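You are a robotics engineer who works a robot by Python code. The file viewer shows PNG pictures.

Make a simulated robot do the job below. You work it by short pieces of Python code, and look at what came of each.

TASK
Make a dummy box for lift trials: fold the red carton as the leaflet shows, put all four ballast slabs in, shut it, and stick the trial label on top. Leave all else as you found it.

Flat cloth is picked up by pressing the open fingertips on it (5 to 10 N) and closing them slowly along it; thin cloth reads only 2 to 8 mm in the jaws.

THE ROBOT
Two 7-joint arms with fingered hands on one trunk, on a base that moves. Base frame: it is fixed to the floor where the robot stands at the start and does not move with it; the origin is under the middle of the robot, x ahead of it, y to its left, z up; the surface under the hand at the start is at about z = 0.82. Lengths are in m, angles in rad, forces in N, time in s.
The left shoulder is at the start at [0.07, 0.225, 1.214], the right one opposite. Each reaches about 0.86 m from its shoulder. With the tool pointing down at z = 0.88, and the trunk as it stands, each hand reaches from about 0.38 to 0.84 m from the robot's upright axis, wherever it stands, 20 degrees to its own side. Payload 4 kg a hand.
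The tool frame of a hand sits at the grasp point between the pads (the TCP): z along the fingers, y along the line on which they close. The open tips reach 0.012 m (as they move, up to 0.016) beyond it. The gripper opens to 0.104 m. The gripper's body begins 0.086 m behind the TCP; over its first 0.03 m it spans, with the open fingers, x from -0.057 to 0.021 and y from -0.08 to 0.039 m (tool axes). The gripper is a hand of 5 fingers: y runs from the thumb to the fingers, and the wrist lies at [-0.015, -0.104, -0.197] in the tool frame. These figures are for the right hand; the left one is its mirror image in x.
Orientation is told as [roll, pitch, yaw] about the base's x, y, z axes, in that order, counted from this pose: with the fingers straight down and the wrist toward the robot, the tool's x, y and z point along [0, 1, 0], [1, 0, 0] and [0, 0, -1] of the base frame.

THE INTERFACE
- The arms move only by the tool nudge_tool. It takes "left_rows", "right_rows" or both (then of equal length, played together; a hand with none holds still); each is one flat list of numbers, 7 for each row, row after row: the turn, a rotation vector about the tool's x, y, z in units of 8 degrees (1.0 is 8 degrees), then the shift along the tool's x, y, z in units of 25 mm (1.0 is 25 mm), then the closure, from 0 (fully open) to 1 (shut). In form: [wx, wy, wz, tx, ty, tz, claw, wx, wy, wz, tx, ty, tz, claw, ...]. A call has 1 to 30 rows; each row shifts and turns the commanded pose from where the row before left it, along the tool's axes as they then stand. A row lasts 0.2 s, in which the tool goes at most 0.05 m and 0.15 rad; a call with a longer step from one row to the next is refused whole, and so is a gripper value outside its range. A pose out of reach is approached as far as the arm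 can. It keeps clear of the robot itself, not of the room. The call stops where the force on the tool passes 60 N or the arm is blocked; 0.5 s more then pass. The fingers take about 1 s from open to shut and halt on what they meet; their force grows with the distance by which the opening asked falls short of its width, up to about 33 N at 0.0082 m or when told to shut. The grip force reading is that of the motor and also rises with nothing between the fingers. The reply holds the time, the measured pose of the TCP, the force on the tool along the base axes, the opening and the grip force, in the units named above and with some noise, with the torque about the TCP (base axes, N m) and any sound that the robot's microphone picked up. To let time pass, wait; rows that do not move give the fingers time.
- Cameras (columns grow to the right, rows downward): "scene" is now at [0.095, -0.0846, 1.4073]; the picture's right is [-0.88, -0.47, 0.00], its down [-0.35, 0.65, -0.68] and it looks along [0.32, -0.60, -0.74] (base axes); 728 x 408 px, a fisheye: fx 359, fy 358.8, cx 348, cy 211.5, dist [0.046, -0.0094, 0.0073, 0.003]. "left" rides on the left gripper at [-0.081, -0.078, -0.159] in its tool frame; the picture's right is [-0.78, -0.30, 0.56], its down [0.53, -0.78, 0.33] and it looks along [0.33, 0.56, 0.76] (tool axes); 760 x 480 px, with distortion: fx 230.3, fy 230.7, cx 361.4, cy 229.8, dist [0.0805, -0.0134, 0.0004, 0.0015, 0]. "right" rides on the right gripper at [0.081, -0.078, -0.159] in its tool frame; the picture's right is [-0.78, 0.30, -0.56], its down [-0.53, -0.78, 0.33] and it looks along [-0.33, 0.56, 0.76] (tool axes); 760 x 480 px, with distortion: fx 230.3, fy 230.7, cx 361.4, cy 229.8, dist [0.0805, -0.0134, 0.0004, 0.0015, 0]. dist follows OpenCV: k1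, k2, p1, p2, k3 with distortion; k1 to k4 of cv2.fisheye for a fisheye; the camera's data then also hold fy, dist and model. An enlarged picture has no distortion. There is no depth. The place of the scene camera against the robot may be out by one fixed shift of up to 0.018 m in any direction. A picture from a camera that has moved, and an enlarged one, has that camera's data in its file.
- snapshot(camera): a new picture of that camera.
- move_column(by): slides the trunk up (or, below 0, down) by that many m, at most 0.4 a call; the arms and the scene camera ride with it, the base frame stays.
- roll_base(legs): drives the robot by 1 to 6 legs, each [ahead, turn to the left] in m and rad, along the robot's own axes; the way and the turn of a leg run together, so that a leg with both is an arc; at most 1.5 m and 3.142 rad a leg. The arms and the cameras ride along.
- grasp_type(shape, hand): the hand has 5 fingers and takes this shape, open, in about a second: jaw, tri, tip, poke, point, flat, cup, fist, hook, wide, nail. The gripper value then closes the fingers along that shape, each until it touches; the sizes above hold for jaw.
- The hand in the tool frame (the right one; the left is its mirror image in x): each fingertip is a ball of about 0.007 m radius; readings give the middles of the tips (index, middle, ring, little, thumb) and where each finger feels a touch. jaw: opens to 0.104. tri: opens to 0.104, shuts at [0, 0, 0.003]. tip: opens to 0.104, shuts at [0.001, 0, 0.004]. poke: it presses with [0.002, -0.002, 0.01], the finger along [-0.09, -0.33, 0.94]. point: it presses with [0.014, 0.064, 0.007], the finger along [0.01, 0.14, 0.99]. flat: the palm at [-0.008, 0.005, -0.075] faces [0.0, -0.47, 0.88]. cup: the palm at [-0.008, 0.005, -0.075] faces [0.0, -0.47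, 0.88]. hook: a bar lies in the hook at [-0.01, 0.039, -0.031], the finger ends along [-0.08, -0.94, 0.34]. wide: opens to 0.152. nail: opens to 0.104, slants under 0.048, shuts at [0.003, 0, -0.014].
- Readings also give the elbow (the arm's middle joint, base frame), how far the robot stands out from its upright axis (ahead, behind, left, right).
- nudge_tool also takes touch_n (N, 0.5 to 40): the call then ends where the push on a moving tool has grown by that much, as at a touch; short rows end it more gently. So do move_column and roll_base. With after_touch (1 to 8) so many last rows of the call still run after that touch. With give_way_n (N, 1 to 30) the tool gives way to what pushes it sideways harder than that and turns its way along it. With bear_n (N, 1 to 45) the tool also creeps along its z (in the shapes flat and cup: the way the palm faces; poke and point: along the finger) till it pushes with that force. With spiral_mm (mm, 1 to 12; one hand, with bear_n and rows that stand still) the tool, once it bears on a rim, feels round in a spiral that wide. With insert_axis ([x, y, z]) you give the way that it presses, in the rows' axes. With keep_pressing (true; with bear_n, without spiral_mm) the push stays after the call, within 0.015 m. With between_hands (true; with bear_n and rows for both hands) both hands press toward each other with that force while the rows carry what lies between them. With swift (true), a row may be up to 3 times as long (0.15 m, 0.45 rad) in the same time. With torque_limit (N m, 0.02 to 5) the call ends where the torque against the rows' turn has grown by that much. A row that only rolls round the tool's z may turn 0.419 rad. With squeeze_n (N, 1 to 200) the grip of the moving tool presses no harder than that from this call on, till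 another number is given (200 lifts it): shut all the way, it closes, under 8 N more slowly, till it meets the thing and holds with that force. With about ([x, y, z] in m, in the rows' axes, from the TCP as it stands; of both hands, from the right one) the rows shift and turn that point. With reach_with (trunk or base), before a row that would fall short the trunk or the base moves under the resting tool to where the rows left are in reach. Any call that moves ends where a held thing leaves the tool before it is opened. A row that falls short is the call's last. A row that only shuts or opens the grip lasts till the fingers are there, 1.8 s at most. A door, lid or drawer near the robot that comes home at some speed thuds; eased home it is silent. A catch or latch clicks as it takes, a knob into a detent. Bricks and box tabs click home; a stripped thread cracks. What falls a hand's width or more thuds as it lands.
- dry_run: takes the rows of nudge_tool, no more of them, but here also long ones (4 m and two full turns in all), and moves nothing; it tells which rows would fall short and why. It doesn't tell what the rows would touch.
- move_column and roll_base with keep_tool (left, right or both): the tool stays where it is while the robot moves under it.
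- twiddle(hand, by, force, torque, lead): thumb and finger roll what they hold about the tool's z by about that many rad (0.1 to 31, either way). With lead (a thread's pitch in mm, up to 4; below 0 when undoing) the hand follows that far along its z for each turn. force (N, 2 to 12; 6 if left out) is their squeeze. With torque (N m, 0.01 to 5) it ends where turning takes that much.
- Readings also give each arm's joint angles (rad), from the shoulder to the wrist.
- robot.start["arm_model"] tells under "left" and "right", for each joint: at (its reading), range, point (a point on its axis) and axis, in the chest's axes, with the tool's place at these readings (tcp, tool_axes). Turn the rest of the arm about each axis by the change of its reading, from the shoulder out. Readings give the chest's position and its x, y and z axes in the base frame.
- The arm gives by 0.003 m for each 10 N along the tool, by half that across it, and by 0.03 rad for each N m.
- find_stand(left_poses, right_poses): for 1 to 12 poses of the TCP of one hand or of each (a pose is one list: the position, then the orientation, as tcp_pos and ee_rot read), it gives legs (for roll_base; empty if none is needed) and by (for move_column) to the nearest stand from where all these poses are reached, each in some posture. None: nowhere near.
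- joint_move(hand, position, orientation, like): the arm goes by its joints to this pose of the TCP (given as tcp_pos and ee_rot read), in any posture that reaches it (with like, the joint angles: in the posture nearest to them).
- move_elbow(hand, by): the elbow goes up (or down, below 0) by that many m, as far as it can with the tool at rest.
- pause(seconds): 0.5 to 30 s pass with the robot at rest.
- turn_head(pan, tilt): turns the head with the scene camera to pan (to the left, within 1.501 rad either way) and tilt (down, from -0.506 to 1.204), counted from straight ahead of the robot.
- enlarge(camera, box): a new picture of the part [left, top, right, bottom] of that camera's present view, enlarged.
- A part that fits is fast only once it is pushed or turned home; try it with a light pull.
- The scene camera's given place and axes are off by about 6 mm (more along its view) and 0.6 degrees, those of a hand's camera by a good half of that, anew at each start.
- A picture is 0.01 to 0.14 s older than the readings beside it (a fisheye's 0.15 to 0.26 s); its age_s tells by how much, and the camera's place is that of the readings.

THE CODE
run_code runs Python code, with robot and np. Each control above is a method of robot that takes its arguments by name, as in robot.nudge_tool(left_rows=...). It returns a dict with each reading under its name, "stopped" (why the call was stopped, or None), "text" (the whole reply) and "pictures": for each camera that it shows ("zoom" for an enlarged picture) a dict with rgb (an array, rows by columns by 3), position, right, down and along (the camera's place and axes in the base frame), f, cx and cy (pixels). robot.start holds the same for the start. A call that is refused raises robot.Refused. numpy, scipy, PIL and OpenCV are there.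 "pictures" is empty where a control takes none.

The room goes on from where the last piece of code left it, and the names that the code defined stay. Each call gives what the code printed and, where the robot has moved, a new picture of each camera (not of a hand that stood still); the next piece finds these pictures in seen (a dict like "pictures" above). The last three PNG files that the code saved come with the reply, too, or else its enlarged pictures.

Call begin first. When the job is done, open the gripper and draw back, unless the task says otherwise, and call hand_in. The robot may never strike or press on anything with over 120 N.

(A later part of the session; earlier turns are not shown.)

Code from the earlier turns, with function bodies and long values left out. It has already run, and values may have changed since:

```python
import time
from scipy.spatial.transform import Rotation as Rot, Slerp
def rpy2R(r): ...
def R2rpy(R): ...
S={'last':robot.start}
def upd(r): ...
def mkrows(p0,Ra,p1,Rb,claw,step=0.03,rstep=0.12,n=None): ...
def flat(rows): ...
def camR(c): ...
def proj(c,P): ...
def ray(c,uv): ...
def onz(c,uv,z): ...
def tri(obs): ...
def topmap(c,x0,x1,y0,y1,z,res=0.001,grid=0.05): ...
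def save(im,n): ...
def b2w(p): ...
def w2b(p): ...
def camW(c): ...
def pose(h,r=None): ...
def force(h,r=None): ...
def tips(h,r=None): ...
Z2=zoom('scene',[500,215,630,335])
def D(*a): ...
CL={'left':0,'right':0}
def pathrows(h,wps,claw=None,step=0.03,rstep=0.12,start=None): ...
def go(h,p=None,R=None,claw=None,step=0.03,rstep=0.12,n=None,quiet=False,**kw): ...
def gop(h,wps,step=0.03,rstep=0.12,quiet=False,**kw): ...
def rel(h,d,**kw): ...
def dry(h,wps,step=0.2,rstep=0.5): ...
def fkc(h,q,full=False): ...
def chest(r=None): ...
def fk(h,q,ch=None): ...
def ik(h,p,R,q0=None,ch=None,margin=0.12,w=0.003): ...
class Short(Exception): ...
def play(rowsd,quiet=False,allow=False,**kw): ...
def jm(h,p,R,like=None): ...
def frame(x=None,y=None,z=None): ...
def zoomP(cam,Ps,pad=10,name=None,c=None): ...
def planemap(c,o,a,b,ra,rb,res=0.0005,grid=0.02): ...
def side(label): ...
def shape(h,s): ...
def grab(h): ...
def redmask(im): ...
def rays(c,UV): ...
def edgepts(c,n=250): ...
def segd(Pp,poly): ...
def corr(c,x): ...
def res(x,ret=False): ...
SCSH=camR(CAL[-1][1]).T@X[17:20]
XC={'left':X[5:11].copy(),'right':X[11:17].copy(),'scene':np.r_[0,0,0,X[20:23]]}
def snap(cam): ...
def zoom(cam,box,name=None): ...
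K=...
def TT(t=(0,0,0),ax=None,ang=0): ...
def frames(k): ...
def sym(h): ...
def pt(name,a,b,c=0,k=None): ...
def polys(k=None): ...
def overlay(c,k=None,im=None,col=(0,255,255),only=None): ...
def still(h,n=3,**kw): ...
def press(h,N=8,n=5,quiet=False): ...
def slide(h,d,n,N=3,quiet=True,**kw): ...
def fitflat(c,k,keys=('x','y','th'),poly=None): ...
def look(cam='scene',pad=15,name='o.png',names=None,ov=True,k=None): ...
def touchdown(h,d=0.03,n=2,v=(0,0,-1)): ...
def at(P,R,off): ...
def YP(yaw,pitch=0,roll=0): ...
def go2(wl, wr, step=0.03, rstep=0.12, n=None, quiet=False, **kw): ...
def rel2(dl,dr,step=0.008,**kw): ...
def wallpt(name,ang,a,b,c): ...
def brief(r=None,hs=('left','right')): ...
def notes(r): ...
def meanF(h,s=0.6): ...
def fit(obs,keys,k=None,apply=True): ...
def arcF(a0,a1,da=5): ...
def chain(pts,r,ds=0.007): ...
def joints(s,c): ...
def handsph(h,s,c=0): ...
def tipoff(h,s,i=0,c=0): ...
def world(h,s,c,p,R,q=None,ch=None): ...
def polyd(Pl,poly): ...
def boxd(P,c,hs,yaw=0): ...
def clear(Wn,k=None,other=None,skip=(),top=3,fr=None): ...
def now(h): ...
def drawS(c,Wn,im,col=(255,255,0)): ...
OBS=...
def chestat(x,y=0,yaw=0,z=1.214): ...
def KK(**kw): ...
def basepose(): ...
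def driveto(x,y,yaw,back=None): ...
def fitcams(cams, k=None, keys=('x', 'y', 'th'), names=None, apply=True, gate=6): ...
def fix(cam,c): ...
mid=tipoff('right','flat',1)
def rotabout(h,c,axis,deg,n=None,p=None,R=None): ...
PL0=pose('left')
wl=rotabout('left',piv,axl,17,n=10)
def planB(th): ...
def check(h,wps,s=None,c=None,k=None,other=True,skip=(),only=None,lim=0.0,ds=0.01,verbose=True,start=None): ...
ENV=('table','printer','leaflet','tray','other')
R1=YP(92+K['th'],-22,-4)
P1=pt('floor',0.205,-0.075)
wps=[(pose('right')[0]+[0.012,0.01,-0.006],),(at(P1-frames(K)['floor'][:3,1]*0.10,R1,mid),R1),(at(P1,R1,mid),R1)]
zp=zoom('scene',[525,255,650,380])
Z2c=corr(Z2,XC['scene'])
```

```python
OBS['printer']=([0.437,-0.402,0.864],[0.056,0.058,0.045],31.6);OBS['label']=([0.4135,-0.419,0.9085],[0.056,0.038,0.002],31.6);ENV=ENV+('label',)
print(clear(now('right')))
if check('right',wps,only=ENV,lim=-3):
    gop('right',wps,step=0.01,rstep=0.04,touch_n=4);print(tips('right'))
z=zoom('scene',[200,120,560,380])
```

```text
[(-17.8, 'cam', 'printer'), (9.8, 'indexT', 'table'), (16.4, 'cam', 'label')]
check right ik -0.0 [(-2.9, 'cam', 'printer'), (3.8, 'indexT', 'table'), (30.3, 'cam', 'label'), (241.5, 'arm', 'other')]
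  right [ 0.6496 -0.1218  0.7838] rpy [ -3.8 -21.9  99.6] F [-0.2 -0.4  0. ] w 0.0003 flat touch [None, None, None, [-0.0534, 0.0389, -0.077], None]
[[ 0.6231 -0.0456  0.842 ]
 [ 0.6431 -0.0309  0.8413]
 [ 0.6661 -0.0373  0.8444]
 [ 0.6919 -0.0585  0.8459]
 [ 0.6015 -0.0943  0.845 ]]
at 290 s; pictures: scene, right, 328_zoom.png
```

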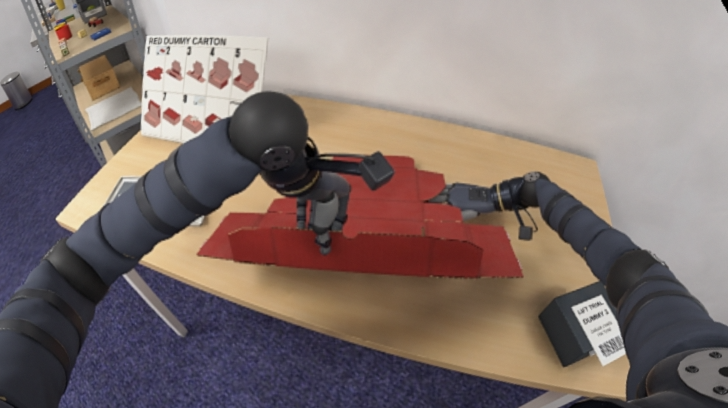

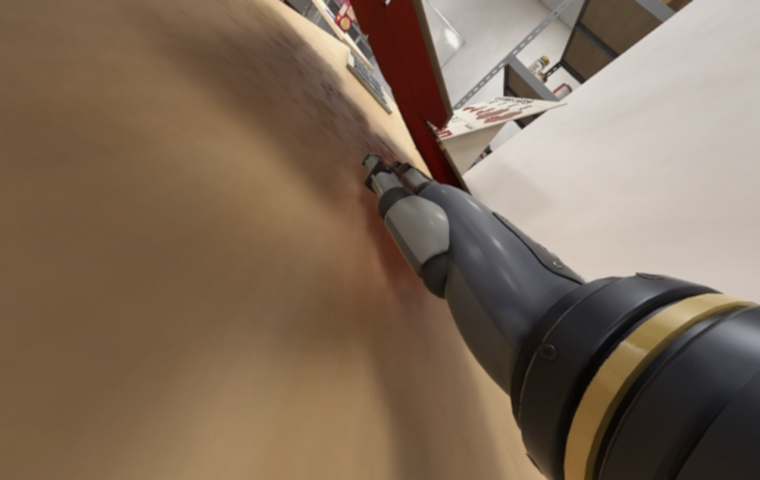

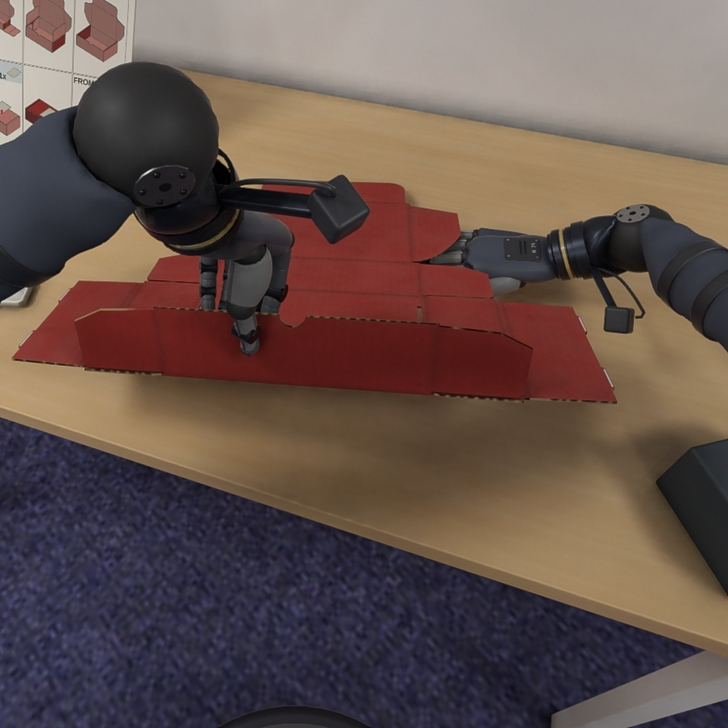

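```python
gop('left',wl[-2::-1]+[(PL0[0]+[0,0,0.002],PL0[1])],step=0.012,touch_n=6)
brief(hs=['right'])
K['B']=15;K['th']=10;z=look();zr=look('right',name='r.png')
```

```text
left [0.3495 0.0343 0.8713] rpy [ 0.2  0.1 -4.4] F [0.2 1.4 0.6] w 0.0001 jaw touch [[-0.0032, 0.0018, 0.0044], [0.0085, -0.0014, 0.005], [0.026, -0.0057, 0.0004], None, [0.0019, -0.0028, 0.003]]
  right [ 0.6496 -0.1218  0.7834] rpy [ -3.8 -21.9  99.6] F [ 0.2  0.5 -1.1] w 0.0003 flat touch [None, [-0.0087, 0.0443, -0.0817], None, None, None]
at 296 s; pictures: scene, left, o.png, r.png
```

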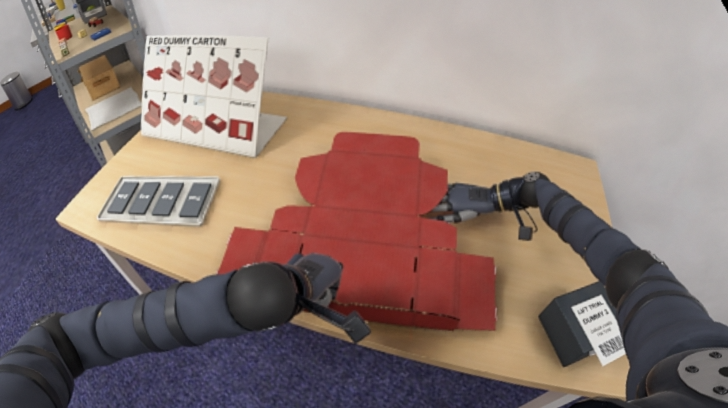

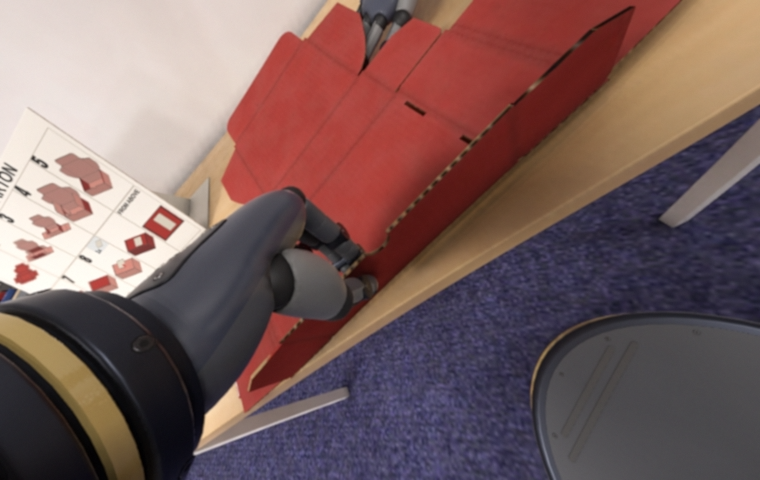

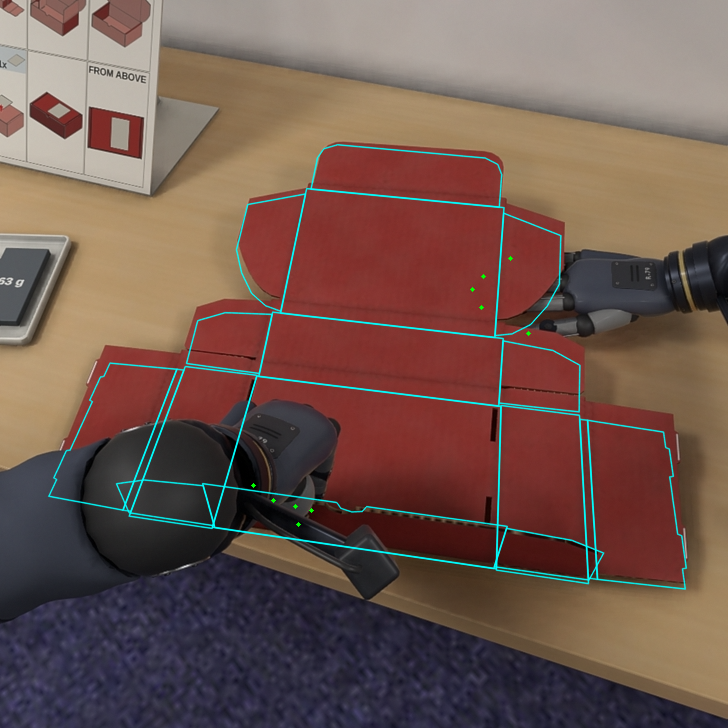

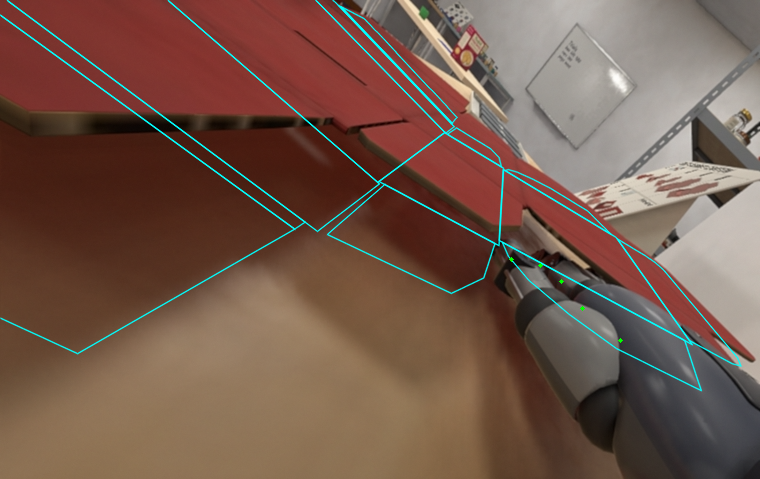

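```python
go('left',claw=0.1,squeeze_n=200,quiet=True)
K['ry']=-8;K['B']=2;z=look();fitcams([z],keys=('x','y','th','ry','dz','B'));save(overlay(z),'o.png')
```

```text
{'x': 0.4351, 'y': 0.0089, 'th': 10.6347, 'ry': -1.7767, 'dz': 0.0234, 'B': 7.0878} med 0.87
at 298 s; pictures: scene, left, o.png
```

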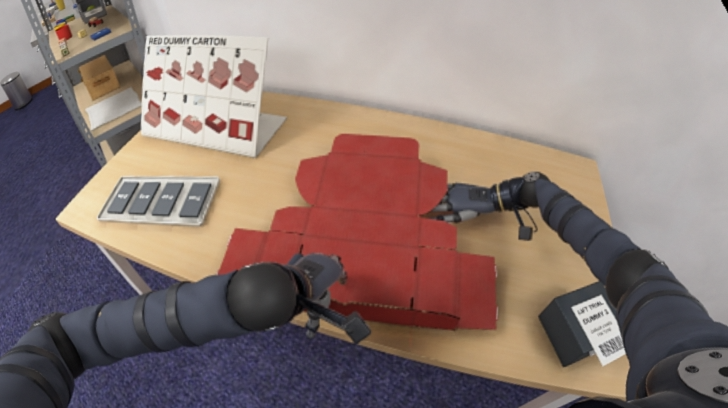

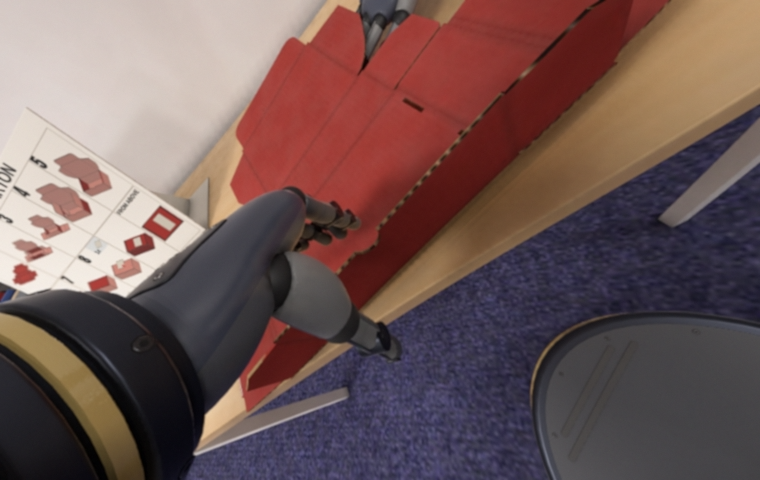

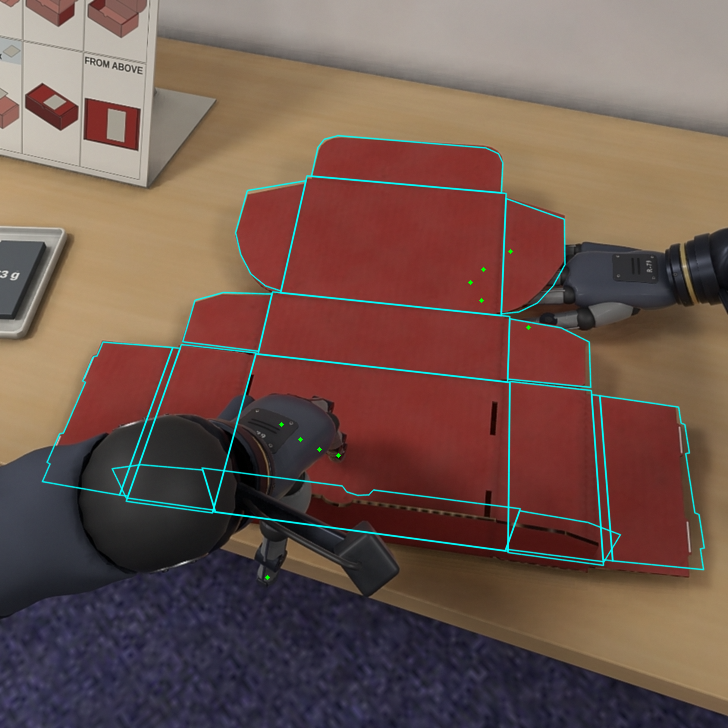

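```python
K.update(x=0.432,y=0.011,th=10.5,ry=0,dz=0,B=20)
Rh=D(0,-3,6);Ph=at(pt('floor',-0.024,0.03,0.0085),Rh,tipoff('left','jaw',1,0.1));print(Ph,pose('left')[0])
go('left',Ph+[0,0,0.025],Rh,quiet=True)
go('left',Ph+[0,0,0.002],Rh,step=0.003,touch_n=22)
press('left',26,6);brief(hs=['right'])
z=look(ov=False);fitcams([z],keys=('x','y','th','B','L'));save(overlay(z),'o.png');zr=look('right',name='r.png')
```

```text
[0.3503 0.0195 0.8306] [0.3498 0.0345 0.8713]
  left [0.351  0.0198 0.8359] rpy [ 0.1 -3.7  6.3] F [ 0.8 -0.8  5.6] w 0.0954 jaw touch [None, [0.01, 0.0554, 0.0109], None, None, None]
  left [0.3535 0.0192 0.8273] rpy [ 0.2 -6.3  6.5] F [-5.3  1.1 24.7] w 0.0949 jaw touch [None, [0.0091, 0.0552, 0.0111], None, None, None]
  right [ 0.6486 -0.1218  0.7825] rpy [ -3.9 -21.9  99.7] F [ 2.2 -0.3 -2.8] w 0.0003 flat touch [[0.0143, 0.0575, -0.0678], None, None, None, [0.0479, 0.0606, -0.044]]
{'x': 0.4357, 'y': 0.0187, 'th': 9.3888, 'B': 21.4444, 'L': 3.4004} med 0.4
at 303 s; pictures: scene, left, o.png, r.png
```

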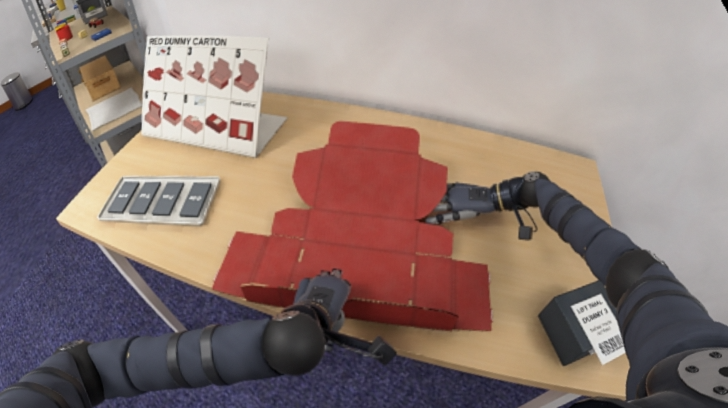

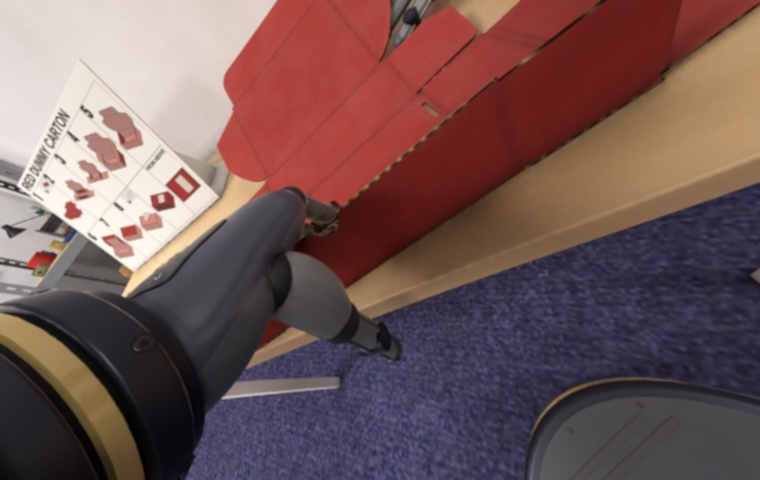

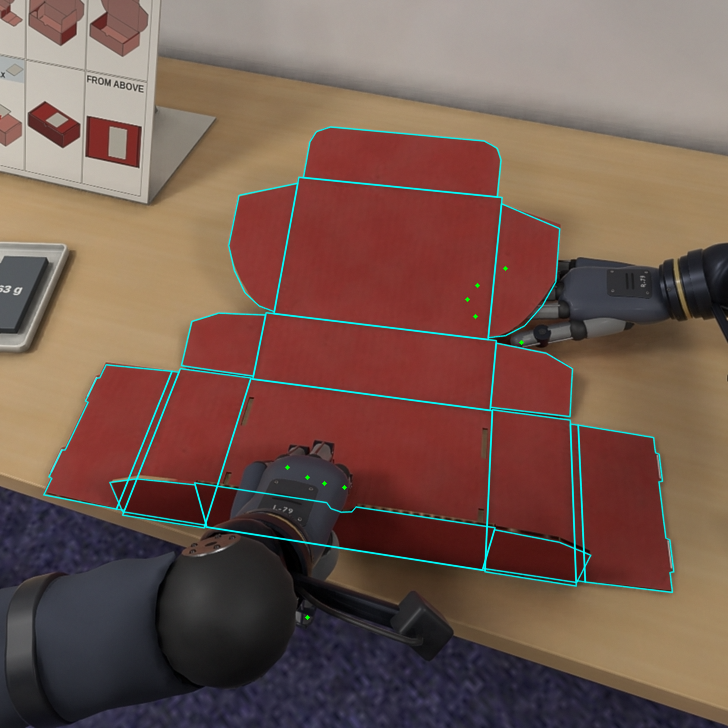

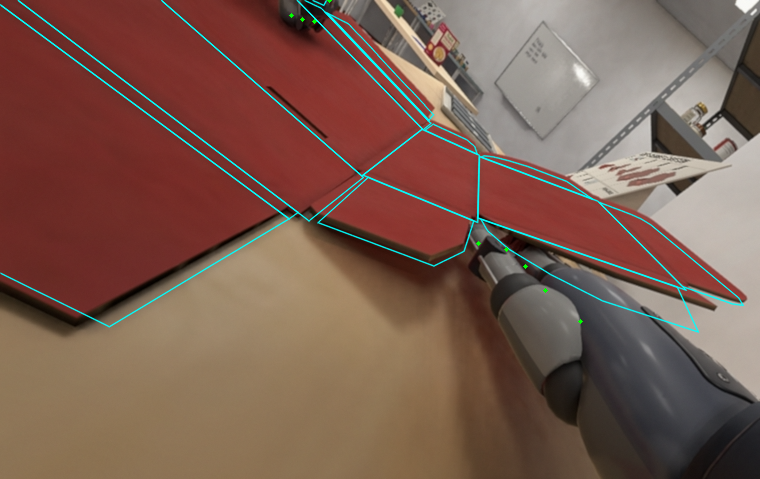

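```python
K['L']=0
wps=[planB(t)[:2] for t in np.arange(25,91,5)]
print(pose('right')[0],wps[0][0])
if check('right',wps,only=ENV,lim=3):
    for seg in (wps[:5],wps[5:10],wps[10:]):
        gop('right',seg,step=0.012,rstep=0.05);print(force('left').round(1))
K['B']=90;z=look(ov=False);fitcams([z],keys=('x','y','th','B','L'));save(overlay(z),'o.png');zr=look('right',name='r.png',names=['B','EBR','WR','floor'])
```

```text
[ 0.6486 -0.1218  0.7825] [ 0.6659 -0.1045  0.798 ]
check right ik -0.0 [(14.5, 'indexT', 'table'), (52.8, 'arm', 'printer'), (60.5, 'arm', 'label'), (134.5, 'indexT', 'other')]
  right [ 0.6449 -0.1078  0.8311] rpy [ -8.4 -19.9 107.3] F [ 0.9  0.3 -3.6] w 0.0003 flat touch [None, None, None, None, [0.0472, 0.0624, -0.0467]]
[-7.   2.2 25.8]
  right [ 0.608  -0.1126  0.8604] rpy [  5.4 -15.4 115.8] F [ 2.9 -0.2 -0.8] w 0.0003 flat touch [None, None, None, None, [0.0488, 0.0626, -0.0485]]
[-7.   1.4 26.9]
  right [ 0.5857 -0.1178  0.8558] rpy [  9.8 -10.1 122.1] F [ 1.3 -0.4  1.4] w 0.0003 flat touch [None, None, None, None, [0.0473, 0.064, -0.0483]]
[-5.9  1.5 24.8]
{'x': 0.4364, 'y': 0.019, 'th': 9.591, 'B': 92.3418, 'L': 2.2181} med 0.52
at 309 s; pictures: scene, right, o.png, r.png
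```

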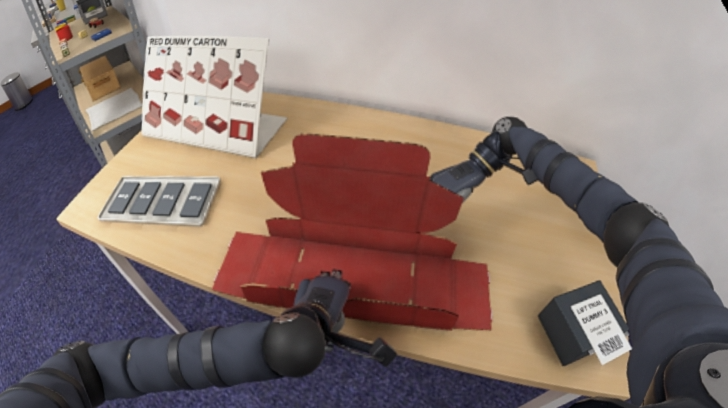

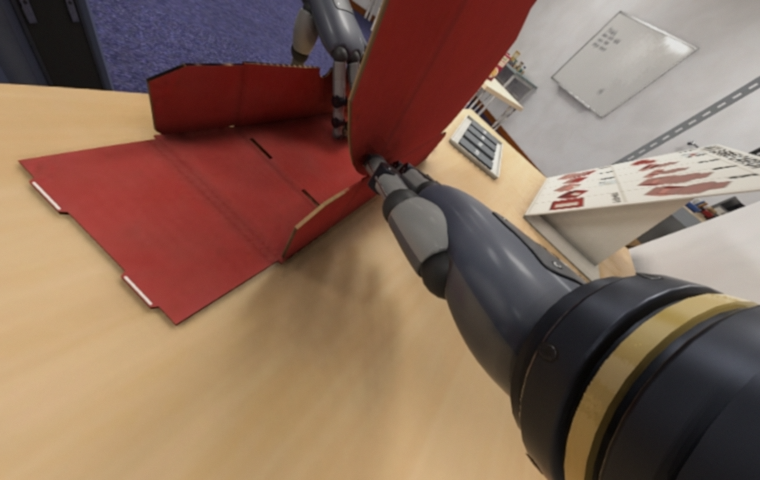

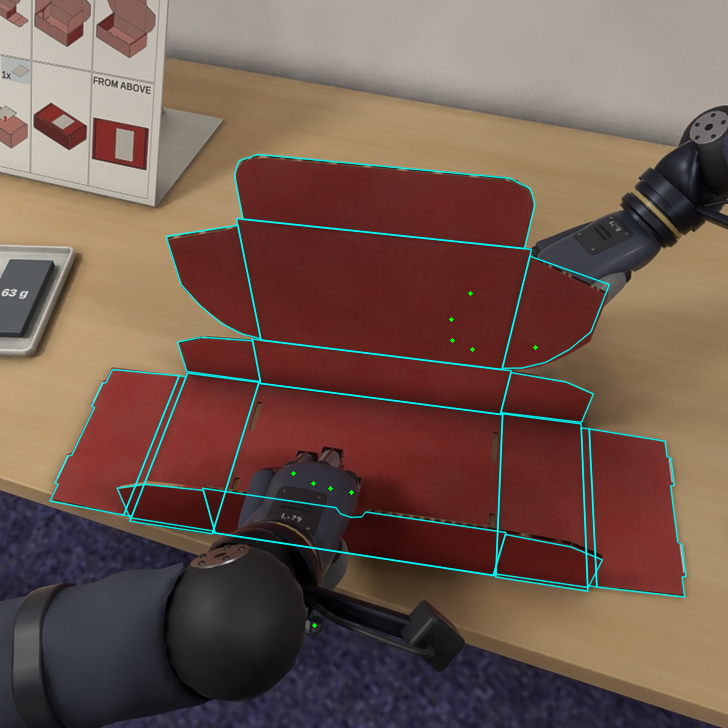

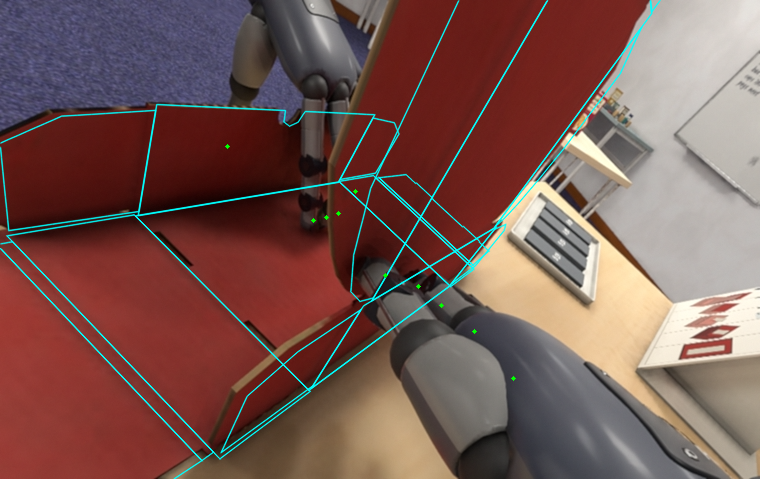

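```python
K['L']=0
wps=[planB(t)[:2] for t in np.arange(95,129,4.125)]
print(clear(now('left'),KK(B=130),top=4))
if check('right',wps,only=ENV,lim=3):
    gop('right',wps,step=0.01,rstep=0.05);print(force('left').round(1),S['last'].get('left_touch'))
K['B']=128;z=look(ov=False);fitcams([z],keys=('x','y','th','B','L'));save(overlay(z),'o.png');zr=look('right',name='r.png',names=['B','EBR','WR','floor'])
```

```text
[(2.7, 'middleT', 'floor'), (5.0, 'middleT', 'table'), (11.8, 'index', 'F'), (32.5, 'middle', 'L')]
check right ik -0.0 [(36.3, 'middleT', 'table'), (105.8, 'middleT', 'other'), (123.6, 'arm', 'printer'), (127.0, 'arm', 'label')]
  right [ 0.5607 -0.1196  0.8477] rpy [  6.4  -2.4 126.6] F [0.8 0.2 4.3] w 0.0003 flat touch [[0.0157, 0.1045, -0.0259], None, None, None, None]
[-4.6  1.6 24.2] [None, [0.0095, 0.0556, 0.0109], None, None, None]
{'x': 0.4363, 'y': 0.0194, 'th': 9.6578, 'B': 55.7801, 'L': 0.0} med 0.62
at 311 s; pictures: scene, right, o.png, r.png
```

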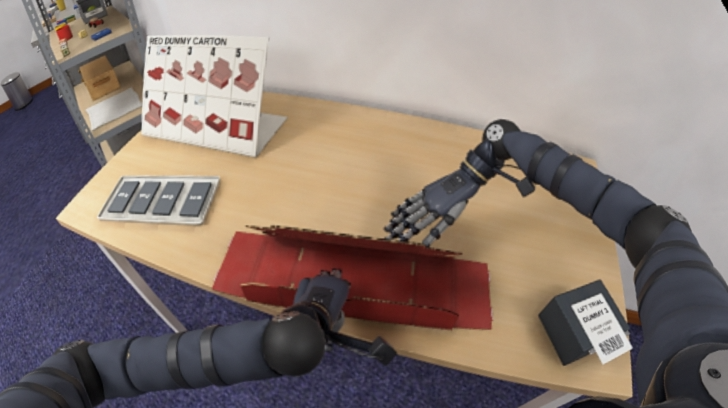

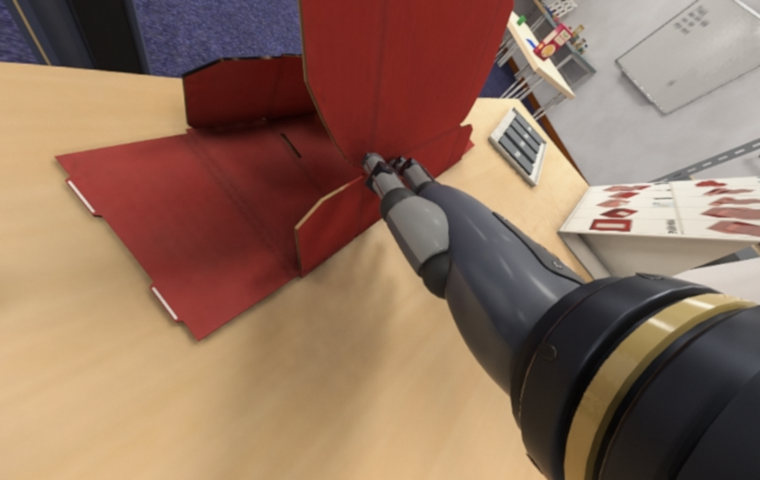

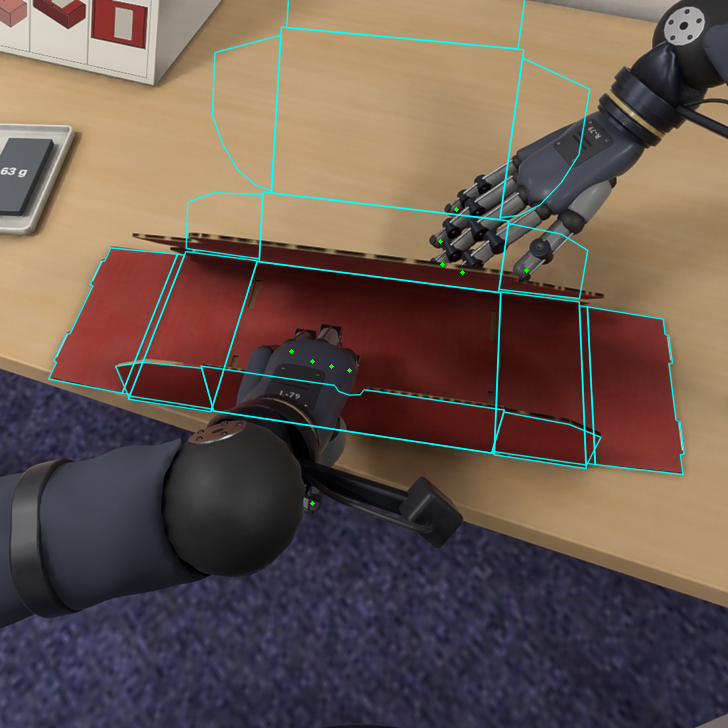

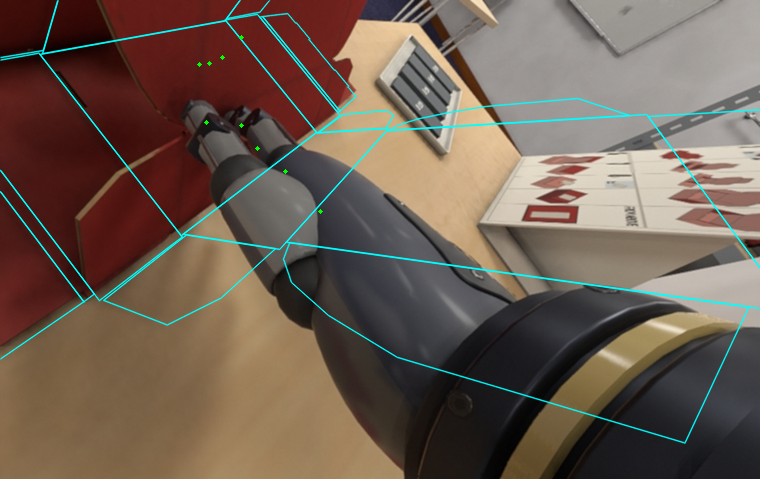

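```python
K['B']=125;fit([(zr,'EBR',(0.05,-0.072),(77,219)),(zr,'EBR',(0.062,-0.047),(119,171))],['B','EBR'],apply=False)
fit([(z,'WL',(0.1225,0.059),(133,235)),(z,'WR',(0.1225,-0.059),(603,296))],['B'],apply=False)
gop('right',[planB(t)[:2] for t in np.arange(120,64,-8)],step=0.012,rstep=0.05);upd(robot.pause(seconds=1))
K['B']=88;z=look(ov=False);fitcams([z],keys=('x','y','th','B','L'));save(overlay(z),'o.png');zr=look('right',name='r.png',names=['B','EBR','WR','floor'])
```

```text
{'B': 128.5511, 'EBR': 3.4192} res [ 1.1 -2.  -1.4  3.4]
{'B': 123.7411} res [-3.1  0.3  0.7 -0.7]
  right [ 0.6081 -0.1126  0.8554] rpy [  5.4 -13.2 116.1] F [ 1.   0.3 -0.6] w 0.0003 flat touch [None, None, None, None, [0.0491, 0.0628, -0.0476]]
{'x': 0.4363, 'y': 0.0189, 'th': 9.6325, 'B': 81.9919, 'L': 1.7324} med 0.45
at 315 s; pictures: scene, right, o.png, r.png
```

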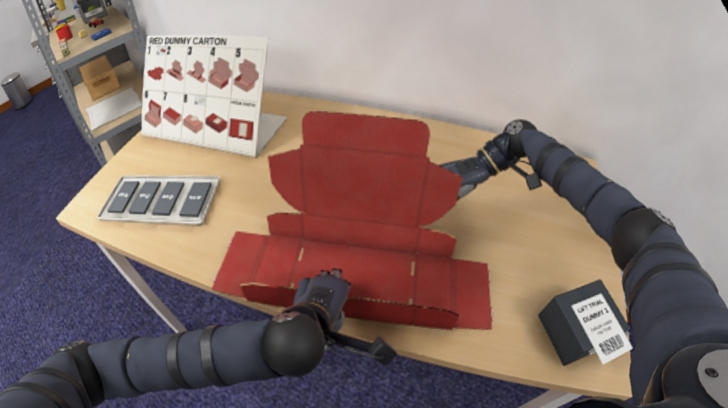

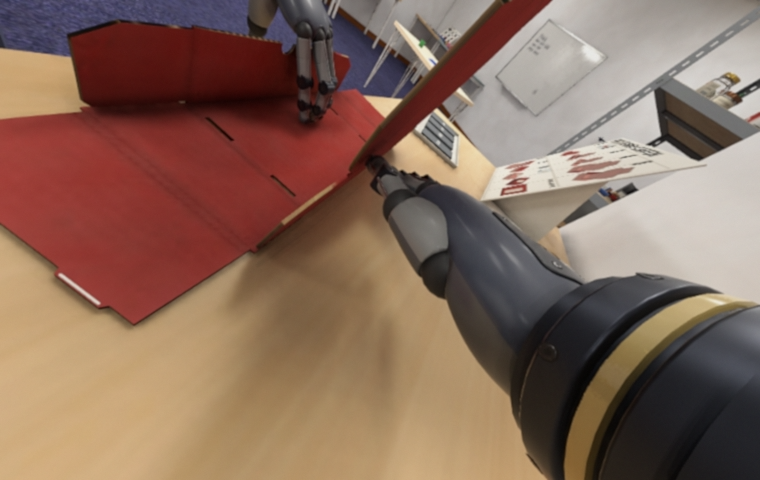

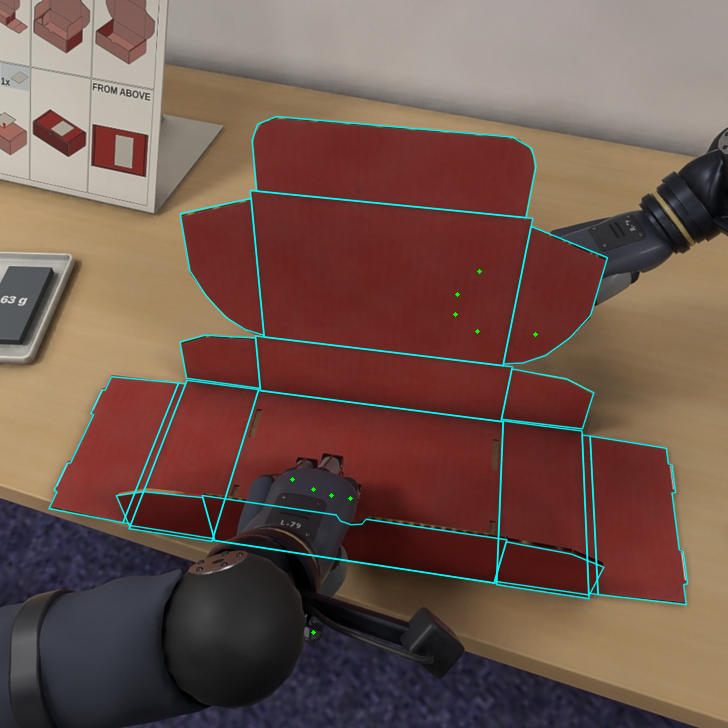

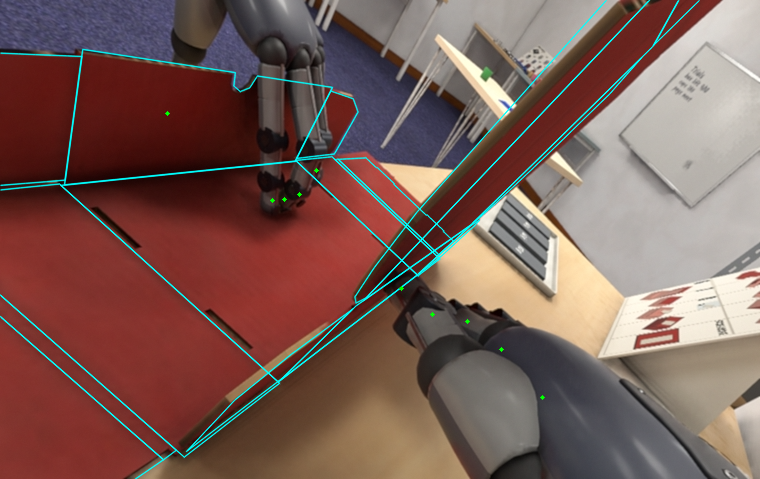

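```python
K['L']=0
gop('right',[planB(t)[:2] for t in list(np.arange(80,133,5))+[134,136]],step=0.012,rstep=0.05);upd(robot.pause(seconds=0.5))
gop('right',[planB(t)[:2] for t in np.arange(128,70,-8)],step=0.012,rstep=0.05);rel('right',[0.015,-0.01,0],quiet=True);upd(robot.pause(seconds=1))
K['B']=90;z=look(ov=False);fitcams([z],keys=('x','y','th','B','L'));save(overlay(z),'o.png');zr=look('right',name='r.png',names=['B','EBR','WR','floor'])
```

```text
right [ 0.5554 -0.1215  0.8447] rpy [  4.9  -0.2 126.2] F [3.3 0.5 2. ] w 0.0959 flat touch [[0.016, 0.1048, -0.0272], None, None, None, None]
  right [ 0.6062 -0.1131  0.8579] rpy [  5.  -14.4 117.1] F [ 0.2 -0.1  0.7] w 0.0 flat touch None
{'x': 0.4363, 'y': 0.019, 'th': 9.6461, 'B': 91.412, 'L': 0.6576} med 0.45
at 323 s; pictures: scene, right, o.png, r.png
```

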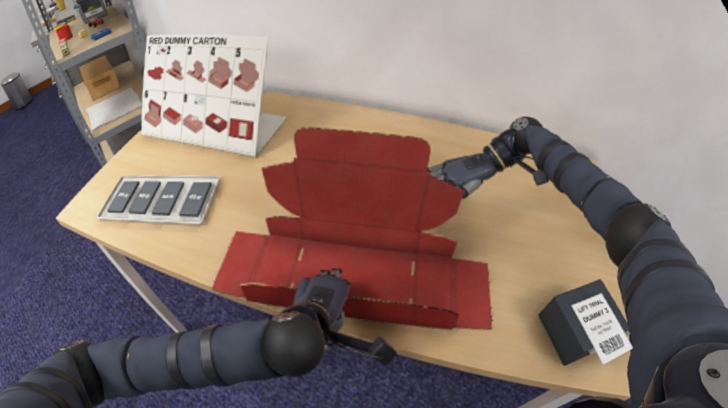

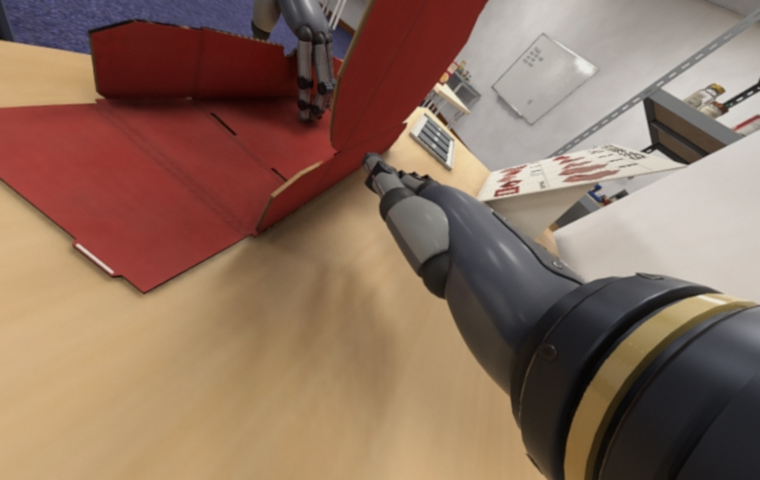

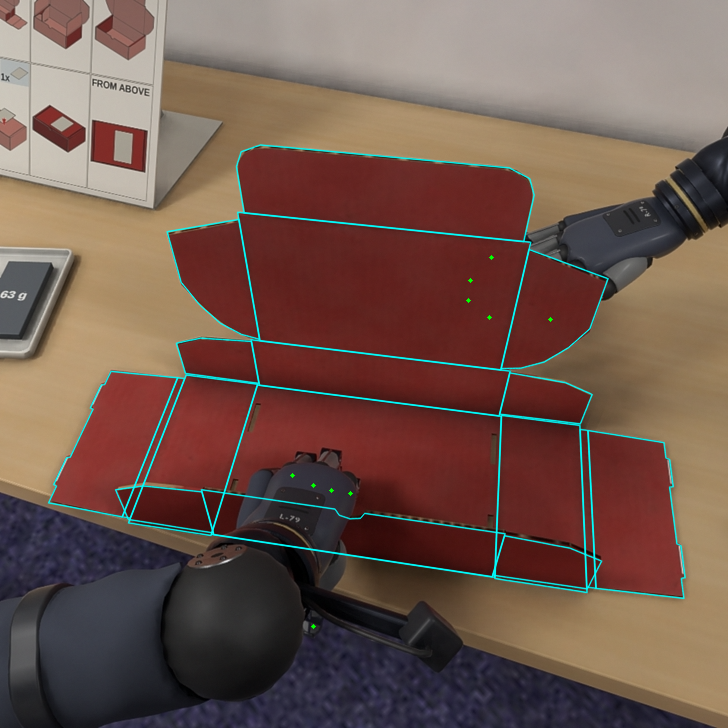

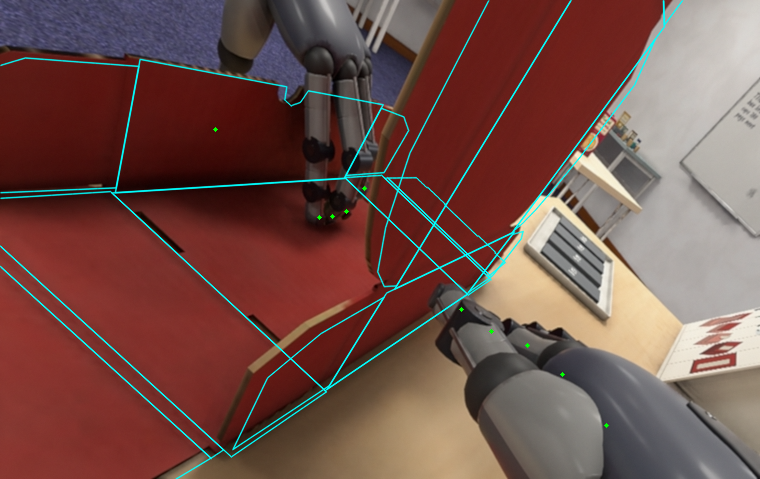

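```python
import itertools
K['L']=0;K['B']=92;K['F']=92
def earP(name,ang,r=0.052,hh=0.042,off=-0.0085):
    sa=-1 if name[1]=='F' else 1;sb=1 if name[2]=='L' else -1;k=KK(**{name:ang});return pt(name,sa*hh,sb*r,off,k),k
def search(h,s,c,seq,grid,skip,fi=0,other=True,top=5,yaw_gain=None,ikq=None):
    O=now('left' if h=='right' else 'right') if other is True else other;off=tipoff(h,s,fi,c);out=[];frs=[frames(k) for P,k in seq]
    for g in grid:
        w=(99,)
        for i,((P,k),fr) in enumerate(zip(seq,frs)):
            t=i/max(1,len(seq)-1);R=YP(K['th']+g[0]+(g[3]*t if len(g)>3 else 0),g[1],g[2])
            w=min(w,clear(world(h,s,c,at(P,R,off),R),None,O,skip,top=1,fr=fr)[0]+(i,))
            if len(out)>=top and w[0]<out[top-1][0][0]: break
        out.append((w,g));out.sort(key=lambda a:-a[0][0])
    for w,g in out[:top]: print(g,w)
t0=time.time()
for s,r,hh in (('poke',0.055,0.045),('point',0.055,0.045),('point',0.062,0.04)):
    print('EBR',s,r,hh);seq=[earP('EBR',a,r,hh) for a in (-10,20,50,80,105,128)]
    search('right',s,0,seq,itertools.product((30,50,70,90,110),(-10,0,12,24),(-20,-10,0,10),(-60,-30,0)),[('indexT','EBR'),('index','EBR')],top=3)
print(time.time()-t0)
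```

```text
EBR poke 0.055 0.045
(30, -10, 10, -60) (-4.9, 'palm', 'WR', 1)
(30, -10, 10, -30) (-5.7, 'palm', 'WR', 1)
(30, -10, 10, 0) (-6.5, 'palm', 'WR', 1)
EBR point 0.055 0.045
(110, -10, 10, -60) (19.3, 'thumbT', 'EBR', 0)
(50, 12, 10, -60) (18.1, 'thumbT', 'EBR', 0)
(50, 12, 10, -30) (18.1, 'thumbT', 'EBR', 0)
EBR point 0.062 0.04
(110, -10, 10, -60) (22.7, 'thumbT', 'EBR', 0)
(110, -10, 0, -60) (21.4, 'thumbT', 'EBR', 0)
(110, -10, -10, -60) (20.3, 'thumbT', 'EBR', 0)
7.947046279907227
at 323 s; pictures: none, as the robot has not moved
```

```python
for nm_ in ('EBR','EFR'):
    print(nm_);seq=[earP(nm_,a,0.057,0.04) for a in (-12,20,50,80,105,128)]
    search('right','point',0,seq,itertools.product((0,20,40,60,80),(-10,0,10),(-10,0,10),(-20,0)),[('indexT',nm_),('index',nm_)],top=6)
```

```text
EBR
(40, 10, 10, -20) (14.6, 'thumbT', 'EBR', 1)
(60, 10, 0, -20) (14.6, 'thumbT', 'EBR', 1)
(20, 10, 10, -20) (14.3, 'thumbT', 'EBR', 0)
(20, 10, 10, 0) (14.3, 'thumbT', 'EBR', 0)
(40, 0, 0, -20) (13.6, 'thumbT', 'EBR', 1)
(60, 0, 10, -20) (13.6, 'thumbT', 'EBR', 0)
EFR
(80, -10, 0, 0) (17.8, 'thumbT', 'EFR', 0)
(80, 0, 0, 0) (17.6, 'thumbT', 'EFR', 5)
(80, -10, -10, 0) (17.0, 'thumbT', 'EFR', 5)
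(80, -10, 10, 0) (16.1, 'thumbT', 'EFR', 0)
(80, 10, 0, 0) (15.1, 'thumbT', 'EFR', 5)
(80, 0, -10, 0) (14.5, 'thumbT', 'EFR', 5)
at 323 s; pictures: none, as the robot has not moved
```

```python
def earW(h,name,angs,g,r=0.057,hh=0.04):
    out=[];off=tipoff(h,'point',0)
    for a in angs:
        R=YP(K['th']+g[0]+(g[3]*np.clip(a,0,128)/128 if len(g)>3 else 0),g[1],g[2]);out.append((at(earP(name,a,r,hh)[0],R,off),R))
    return out
def lift(w,dz=0.0,d=(0,0,0)): return (w[0]+np.array(d,float)+[0,0,dz],w[1])
p,R=pose('right');bx=frames(K)['floor'][:3,0];by=frames(K)['floor'][:3,1]
w0=[(p+0.03*bx-0.10*by+[0,0,0.09],YP(100,-3,5))]
assert check('right',w0,lim=3);gop('right',w0,quiet=True);shape('right','point')
g=(65,0,5,-20);ws=earW('right','EBR',[-18],g)[0]
w1=[lift(ws,0.05,-0.04*by),lift(ws,0,-0.02*by),ws]
assert check('right',w1,lim=3);gop('right',w1,step=0.02,quiet=True)
wa=earW('right','EBR',np.arange(-10,126,7.5),g)
assert check('right',wa,only=ENV+('WR','L','B','F','EFR'),lim=3)
gop('right',wa,step=0.012);print(meanF('right'))
K['EBR']=125;z=look(names=['floor','EBR','EFR','OR'])
```

```text
check right ik -0.0 [(28.5, 'thumbT', 'WR'), (44.7, 'indexT', 'L'), (46.6, 'thumbT', 'EBR'), (46.8, 'indexT', 'B')]
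check right ik -0.0 [(11.9, 'thumbT', 'EBR'), (34.5, 'index', 'WR'), (34.9, 'indexT', 'table'), (38.7, 'indexT', 'OR')]
check right ik -0.0 [(20.0, 'little', 'WR'), (32.0, 'indexT', 'table'), (39.1, 'thenar', 'EFR'), (42.1, 'middle', 'L')]
  right [ 0.4499 -0.1267  0.8569] rpy [ 5.2  0.2 55.1] F [ 0.5 -0.7  0.6] w 0.0958 point touch [[0.0175, 0.0691, -0.0025], None, None, None, None]
[-0.27 -0.63  0.11]
at 333 s; pictures: scene, right, o.png
```

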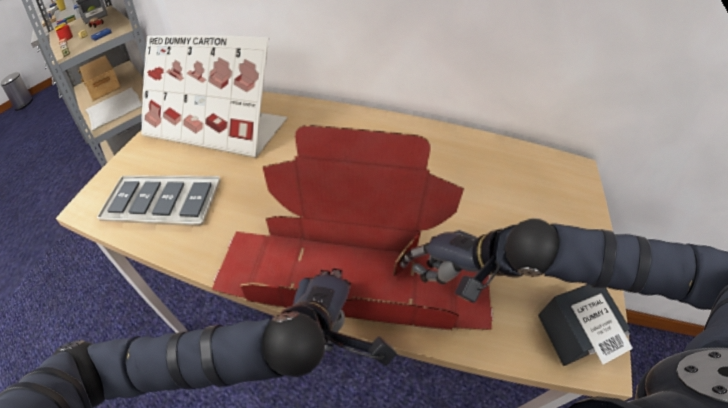

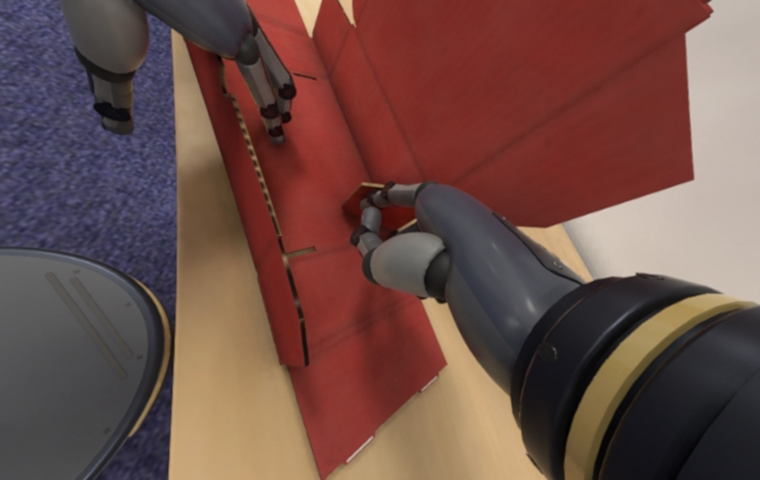

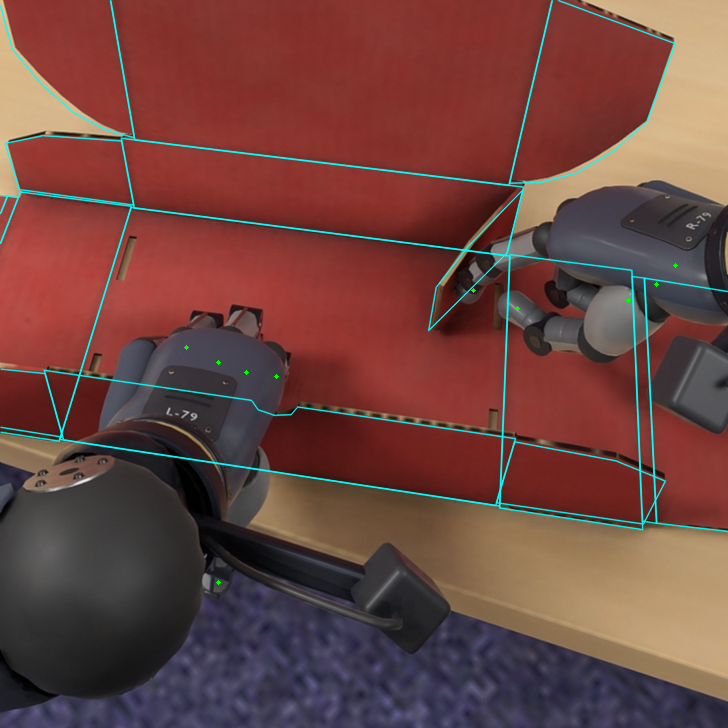

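```python
wb=earW('right','EBR',[115,100,85,70,55],g)
gop('right',wb,step=0.012,quiet=True);K['EBR']=85
g2=(75,0,0,0);ws=earW('right','EFR',[-20],g2)[0]
w1=[lift(wb[-1],0.06,-0.02*by),lift(ws,0.06),ws]
assert check('right',w1,lim=3);gop('right',w1,step=0.02,quiet=True)
wa=earW('right','EFR',np.arange(-10,126,7.5),g2)
assert check('right',wa,only=ENV+('WR','L','B','F','EBR'),lim=3)
gop('right',wa,step=0.012);print(meanF('right'))
K['EFR']=125;z0=look(names=['floor','EBR','EFR','OR'],name='o0.png')
wb=earW('right','EFR',[115,100,85,70,55],g2)
gop('right',wb+[lift(wb[-1],0.07,-0.06*by)],step=0.012,quiet=True);K['EFR']=85
z=look(names=['floor','EBR','EFR','OR'])
```

```text
check right ik -0.0 [(17.6, 'middle', 'EFR'), (29.0, 'indexT', 'EBR'), (33.3, 'index', 'WR'), (34.9, 'indexT', 'table')]
check right ik -0.0 [(12.6, 'indexT', 'EBR'), (29.3, 'thumbT', 'F'), (31.0, 'palm', 'WR'), (32.0, 'indexT', 'table')]
  right [ 0.4347 -0.1372  0.858 ] rpy [ 0.2 -0.1 85. ] F [ 0.5 -0.6  0.9] w 0.0958 point touch [[0.0183, 0.0684, -0.0033], None, None, None, None]
[ 0.24 -0.53  0.22]
at 349 s; pictures: scene, right, o0.png, o.png
```

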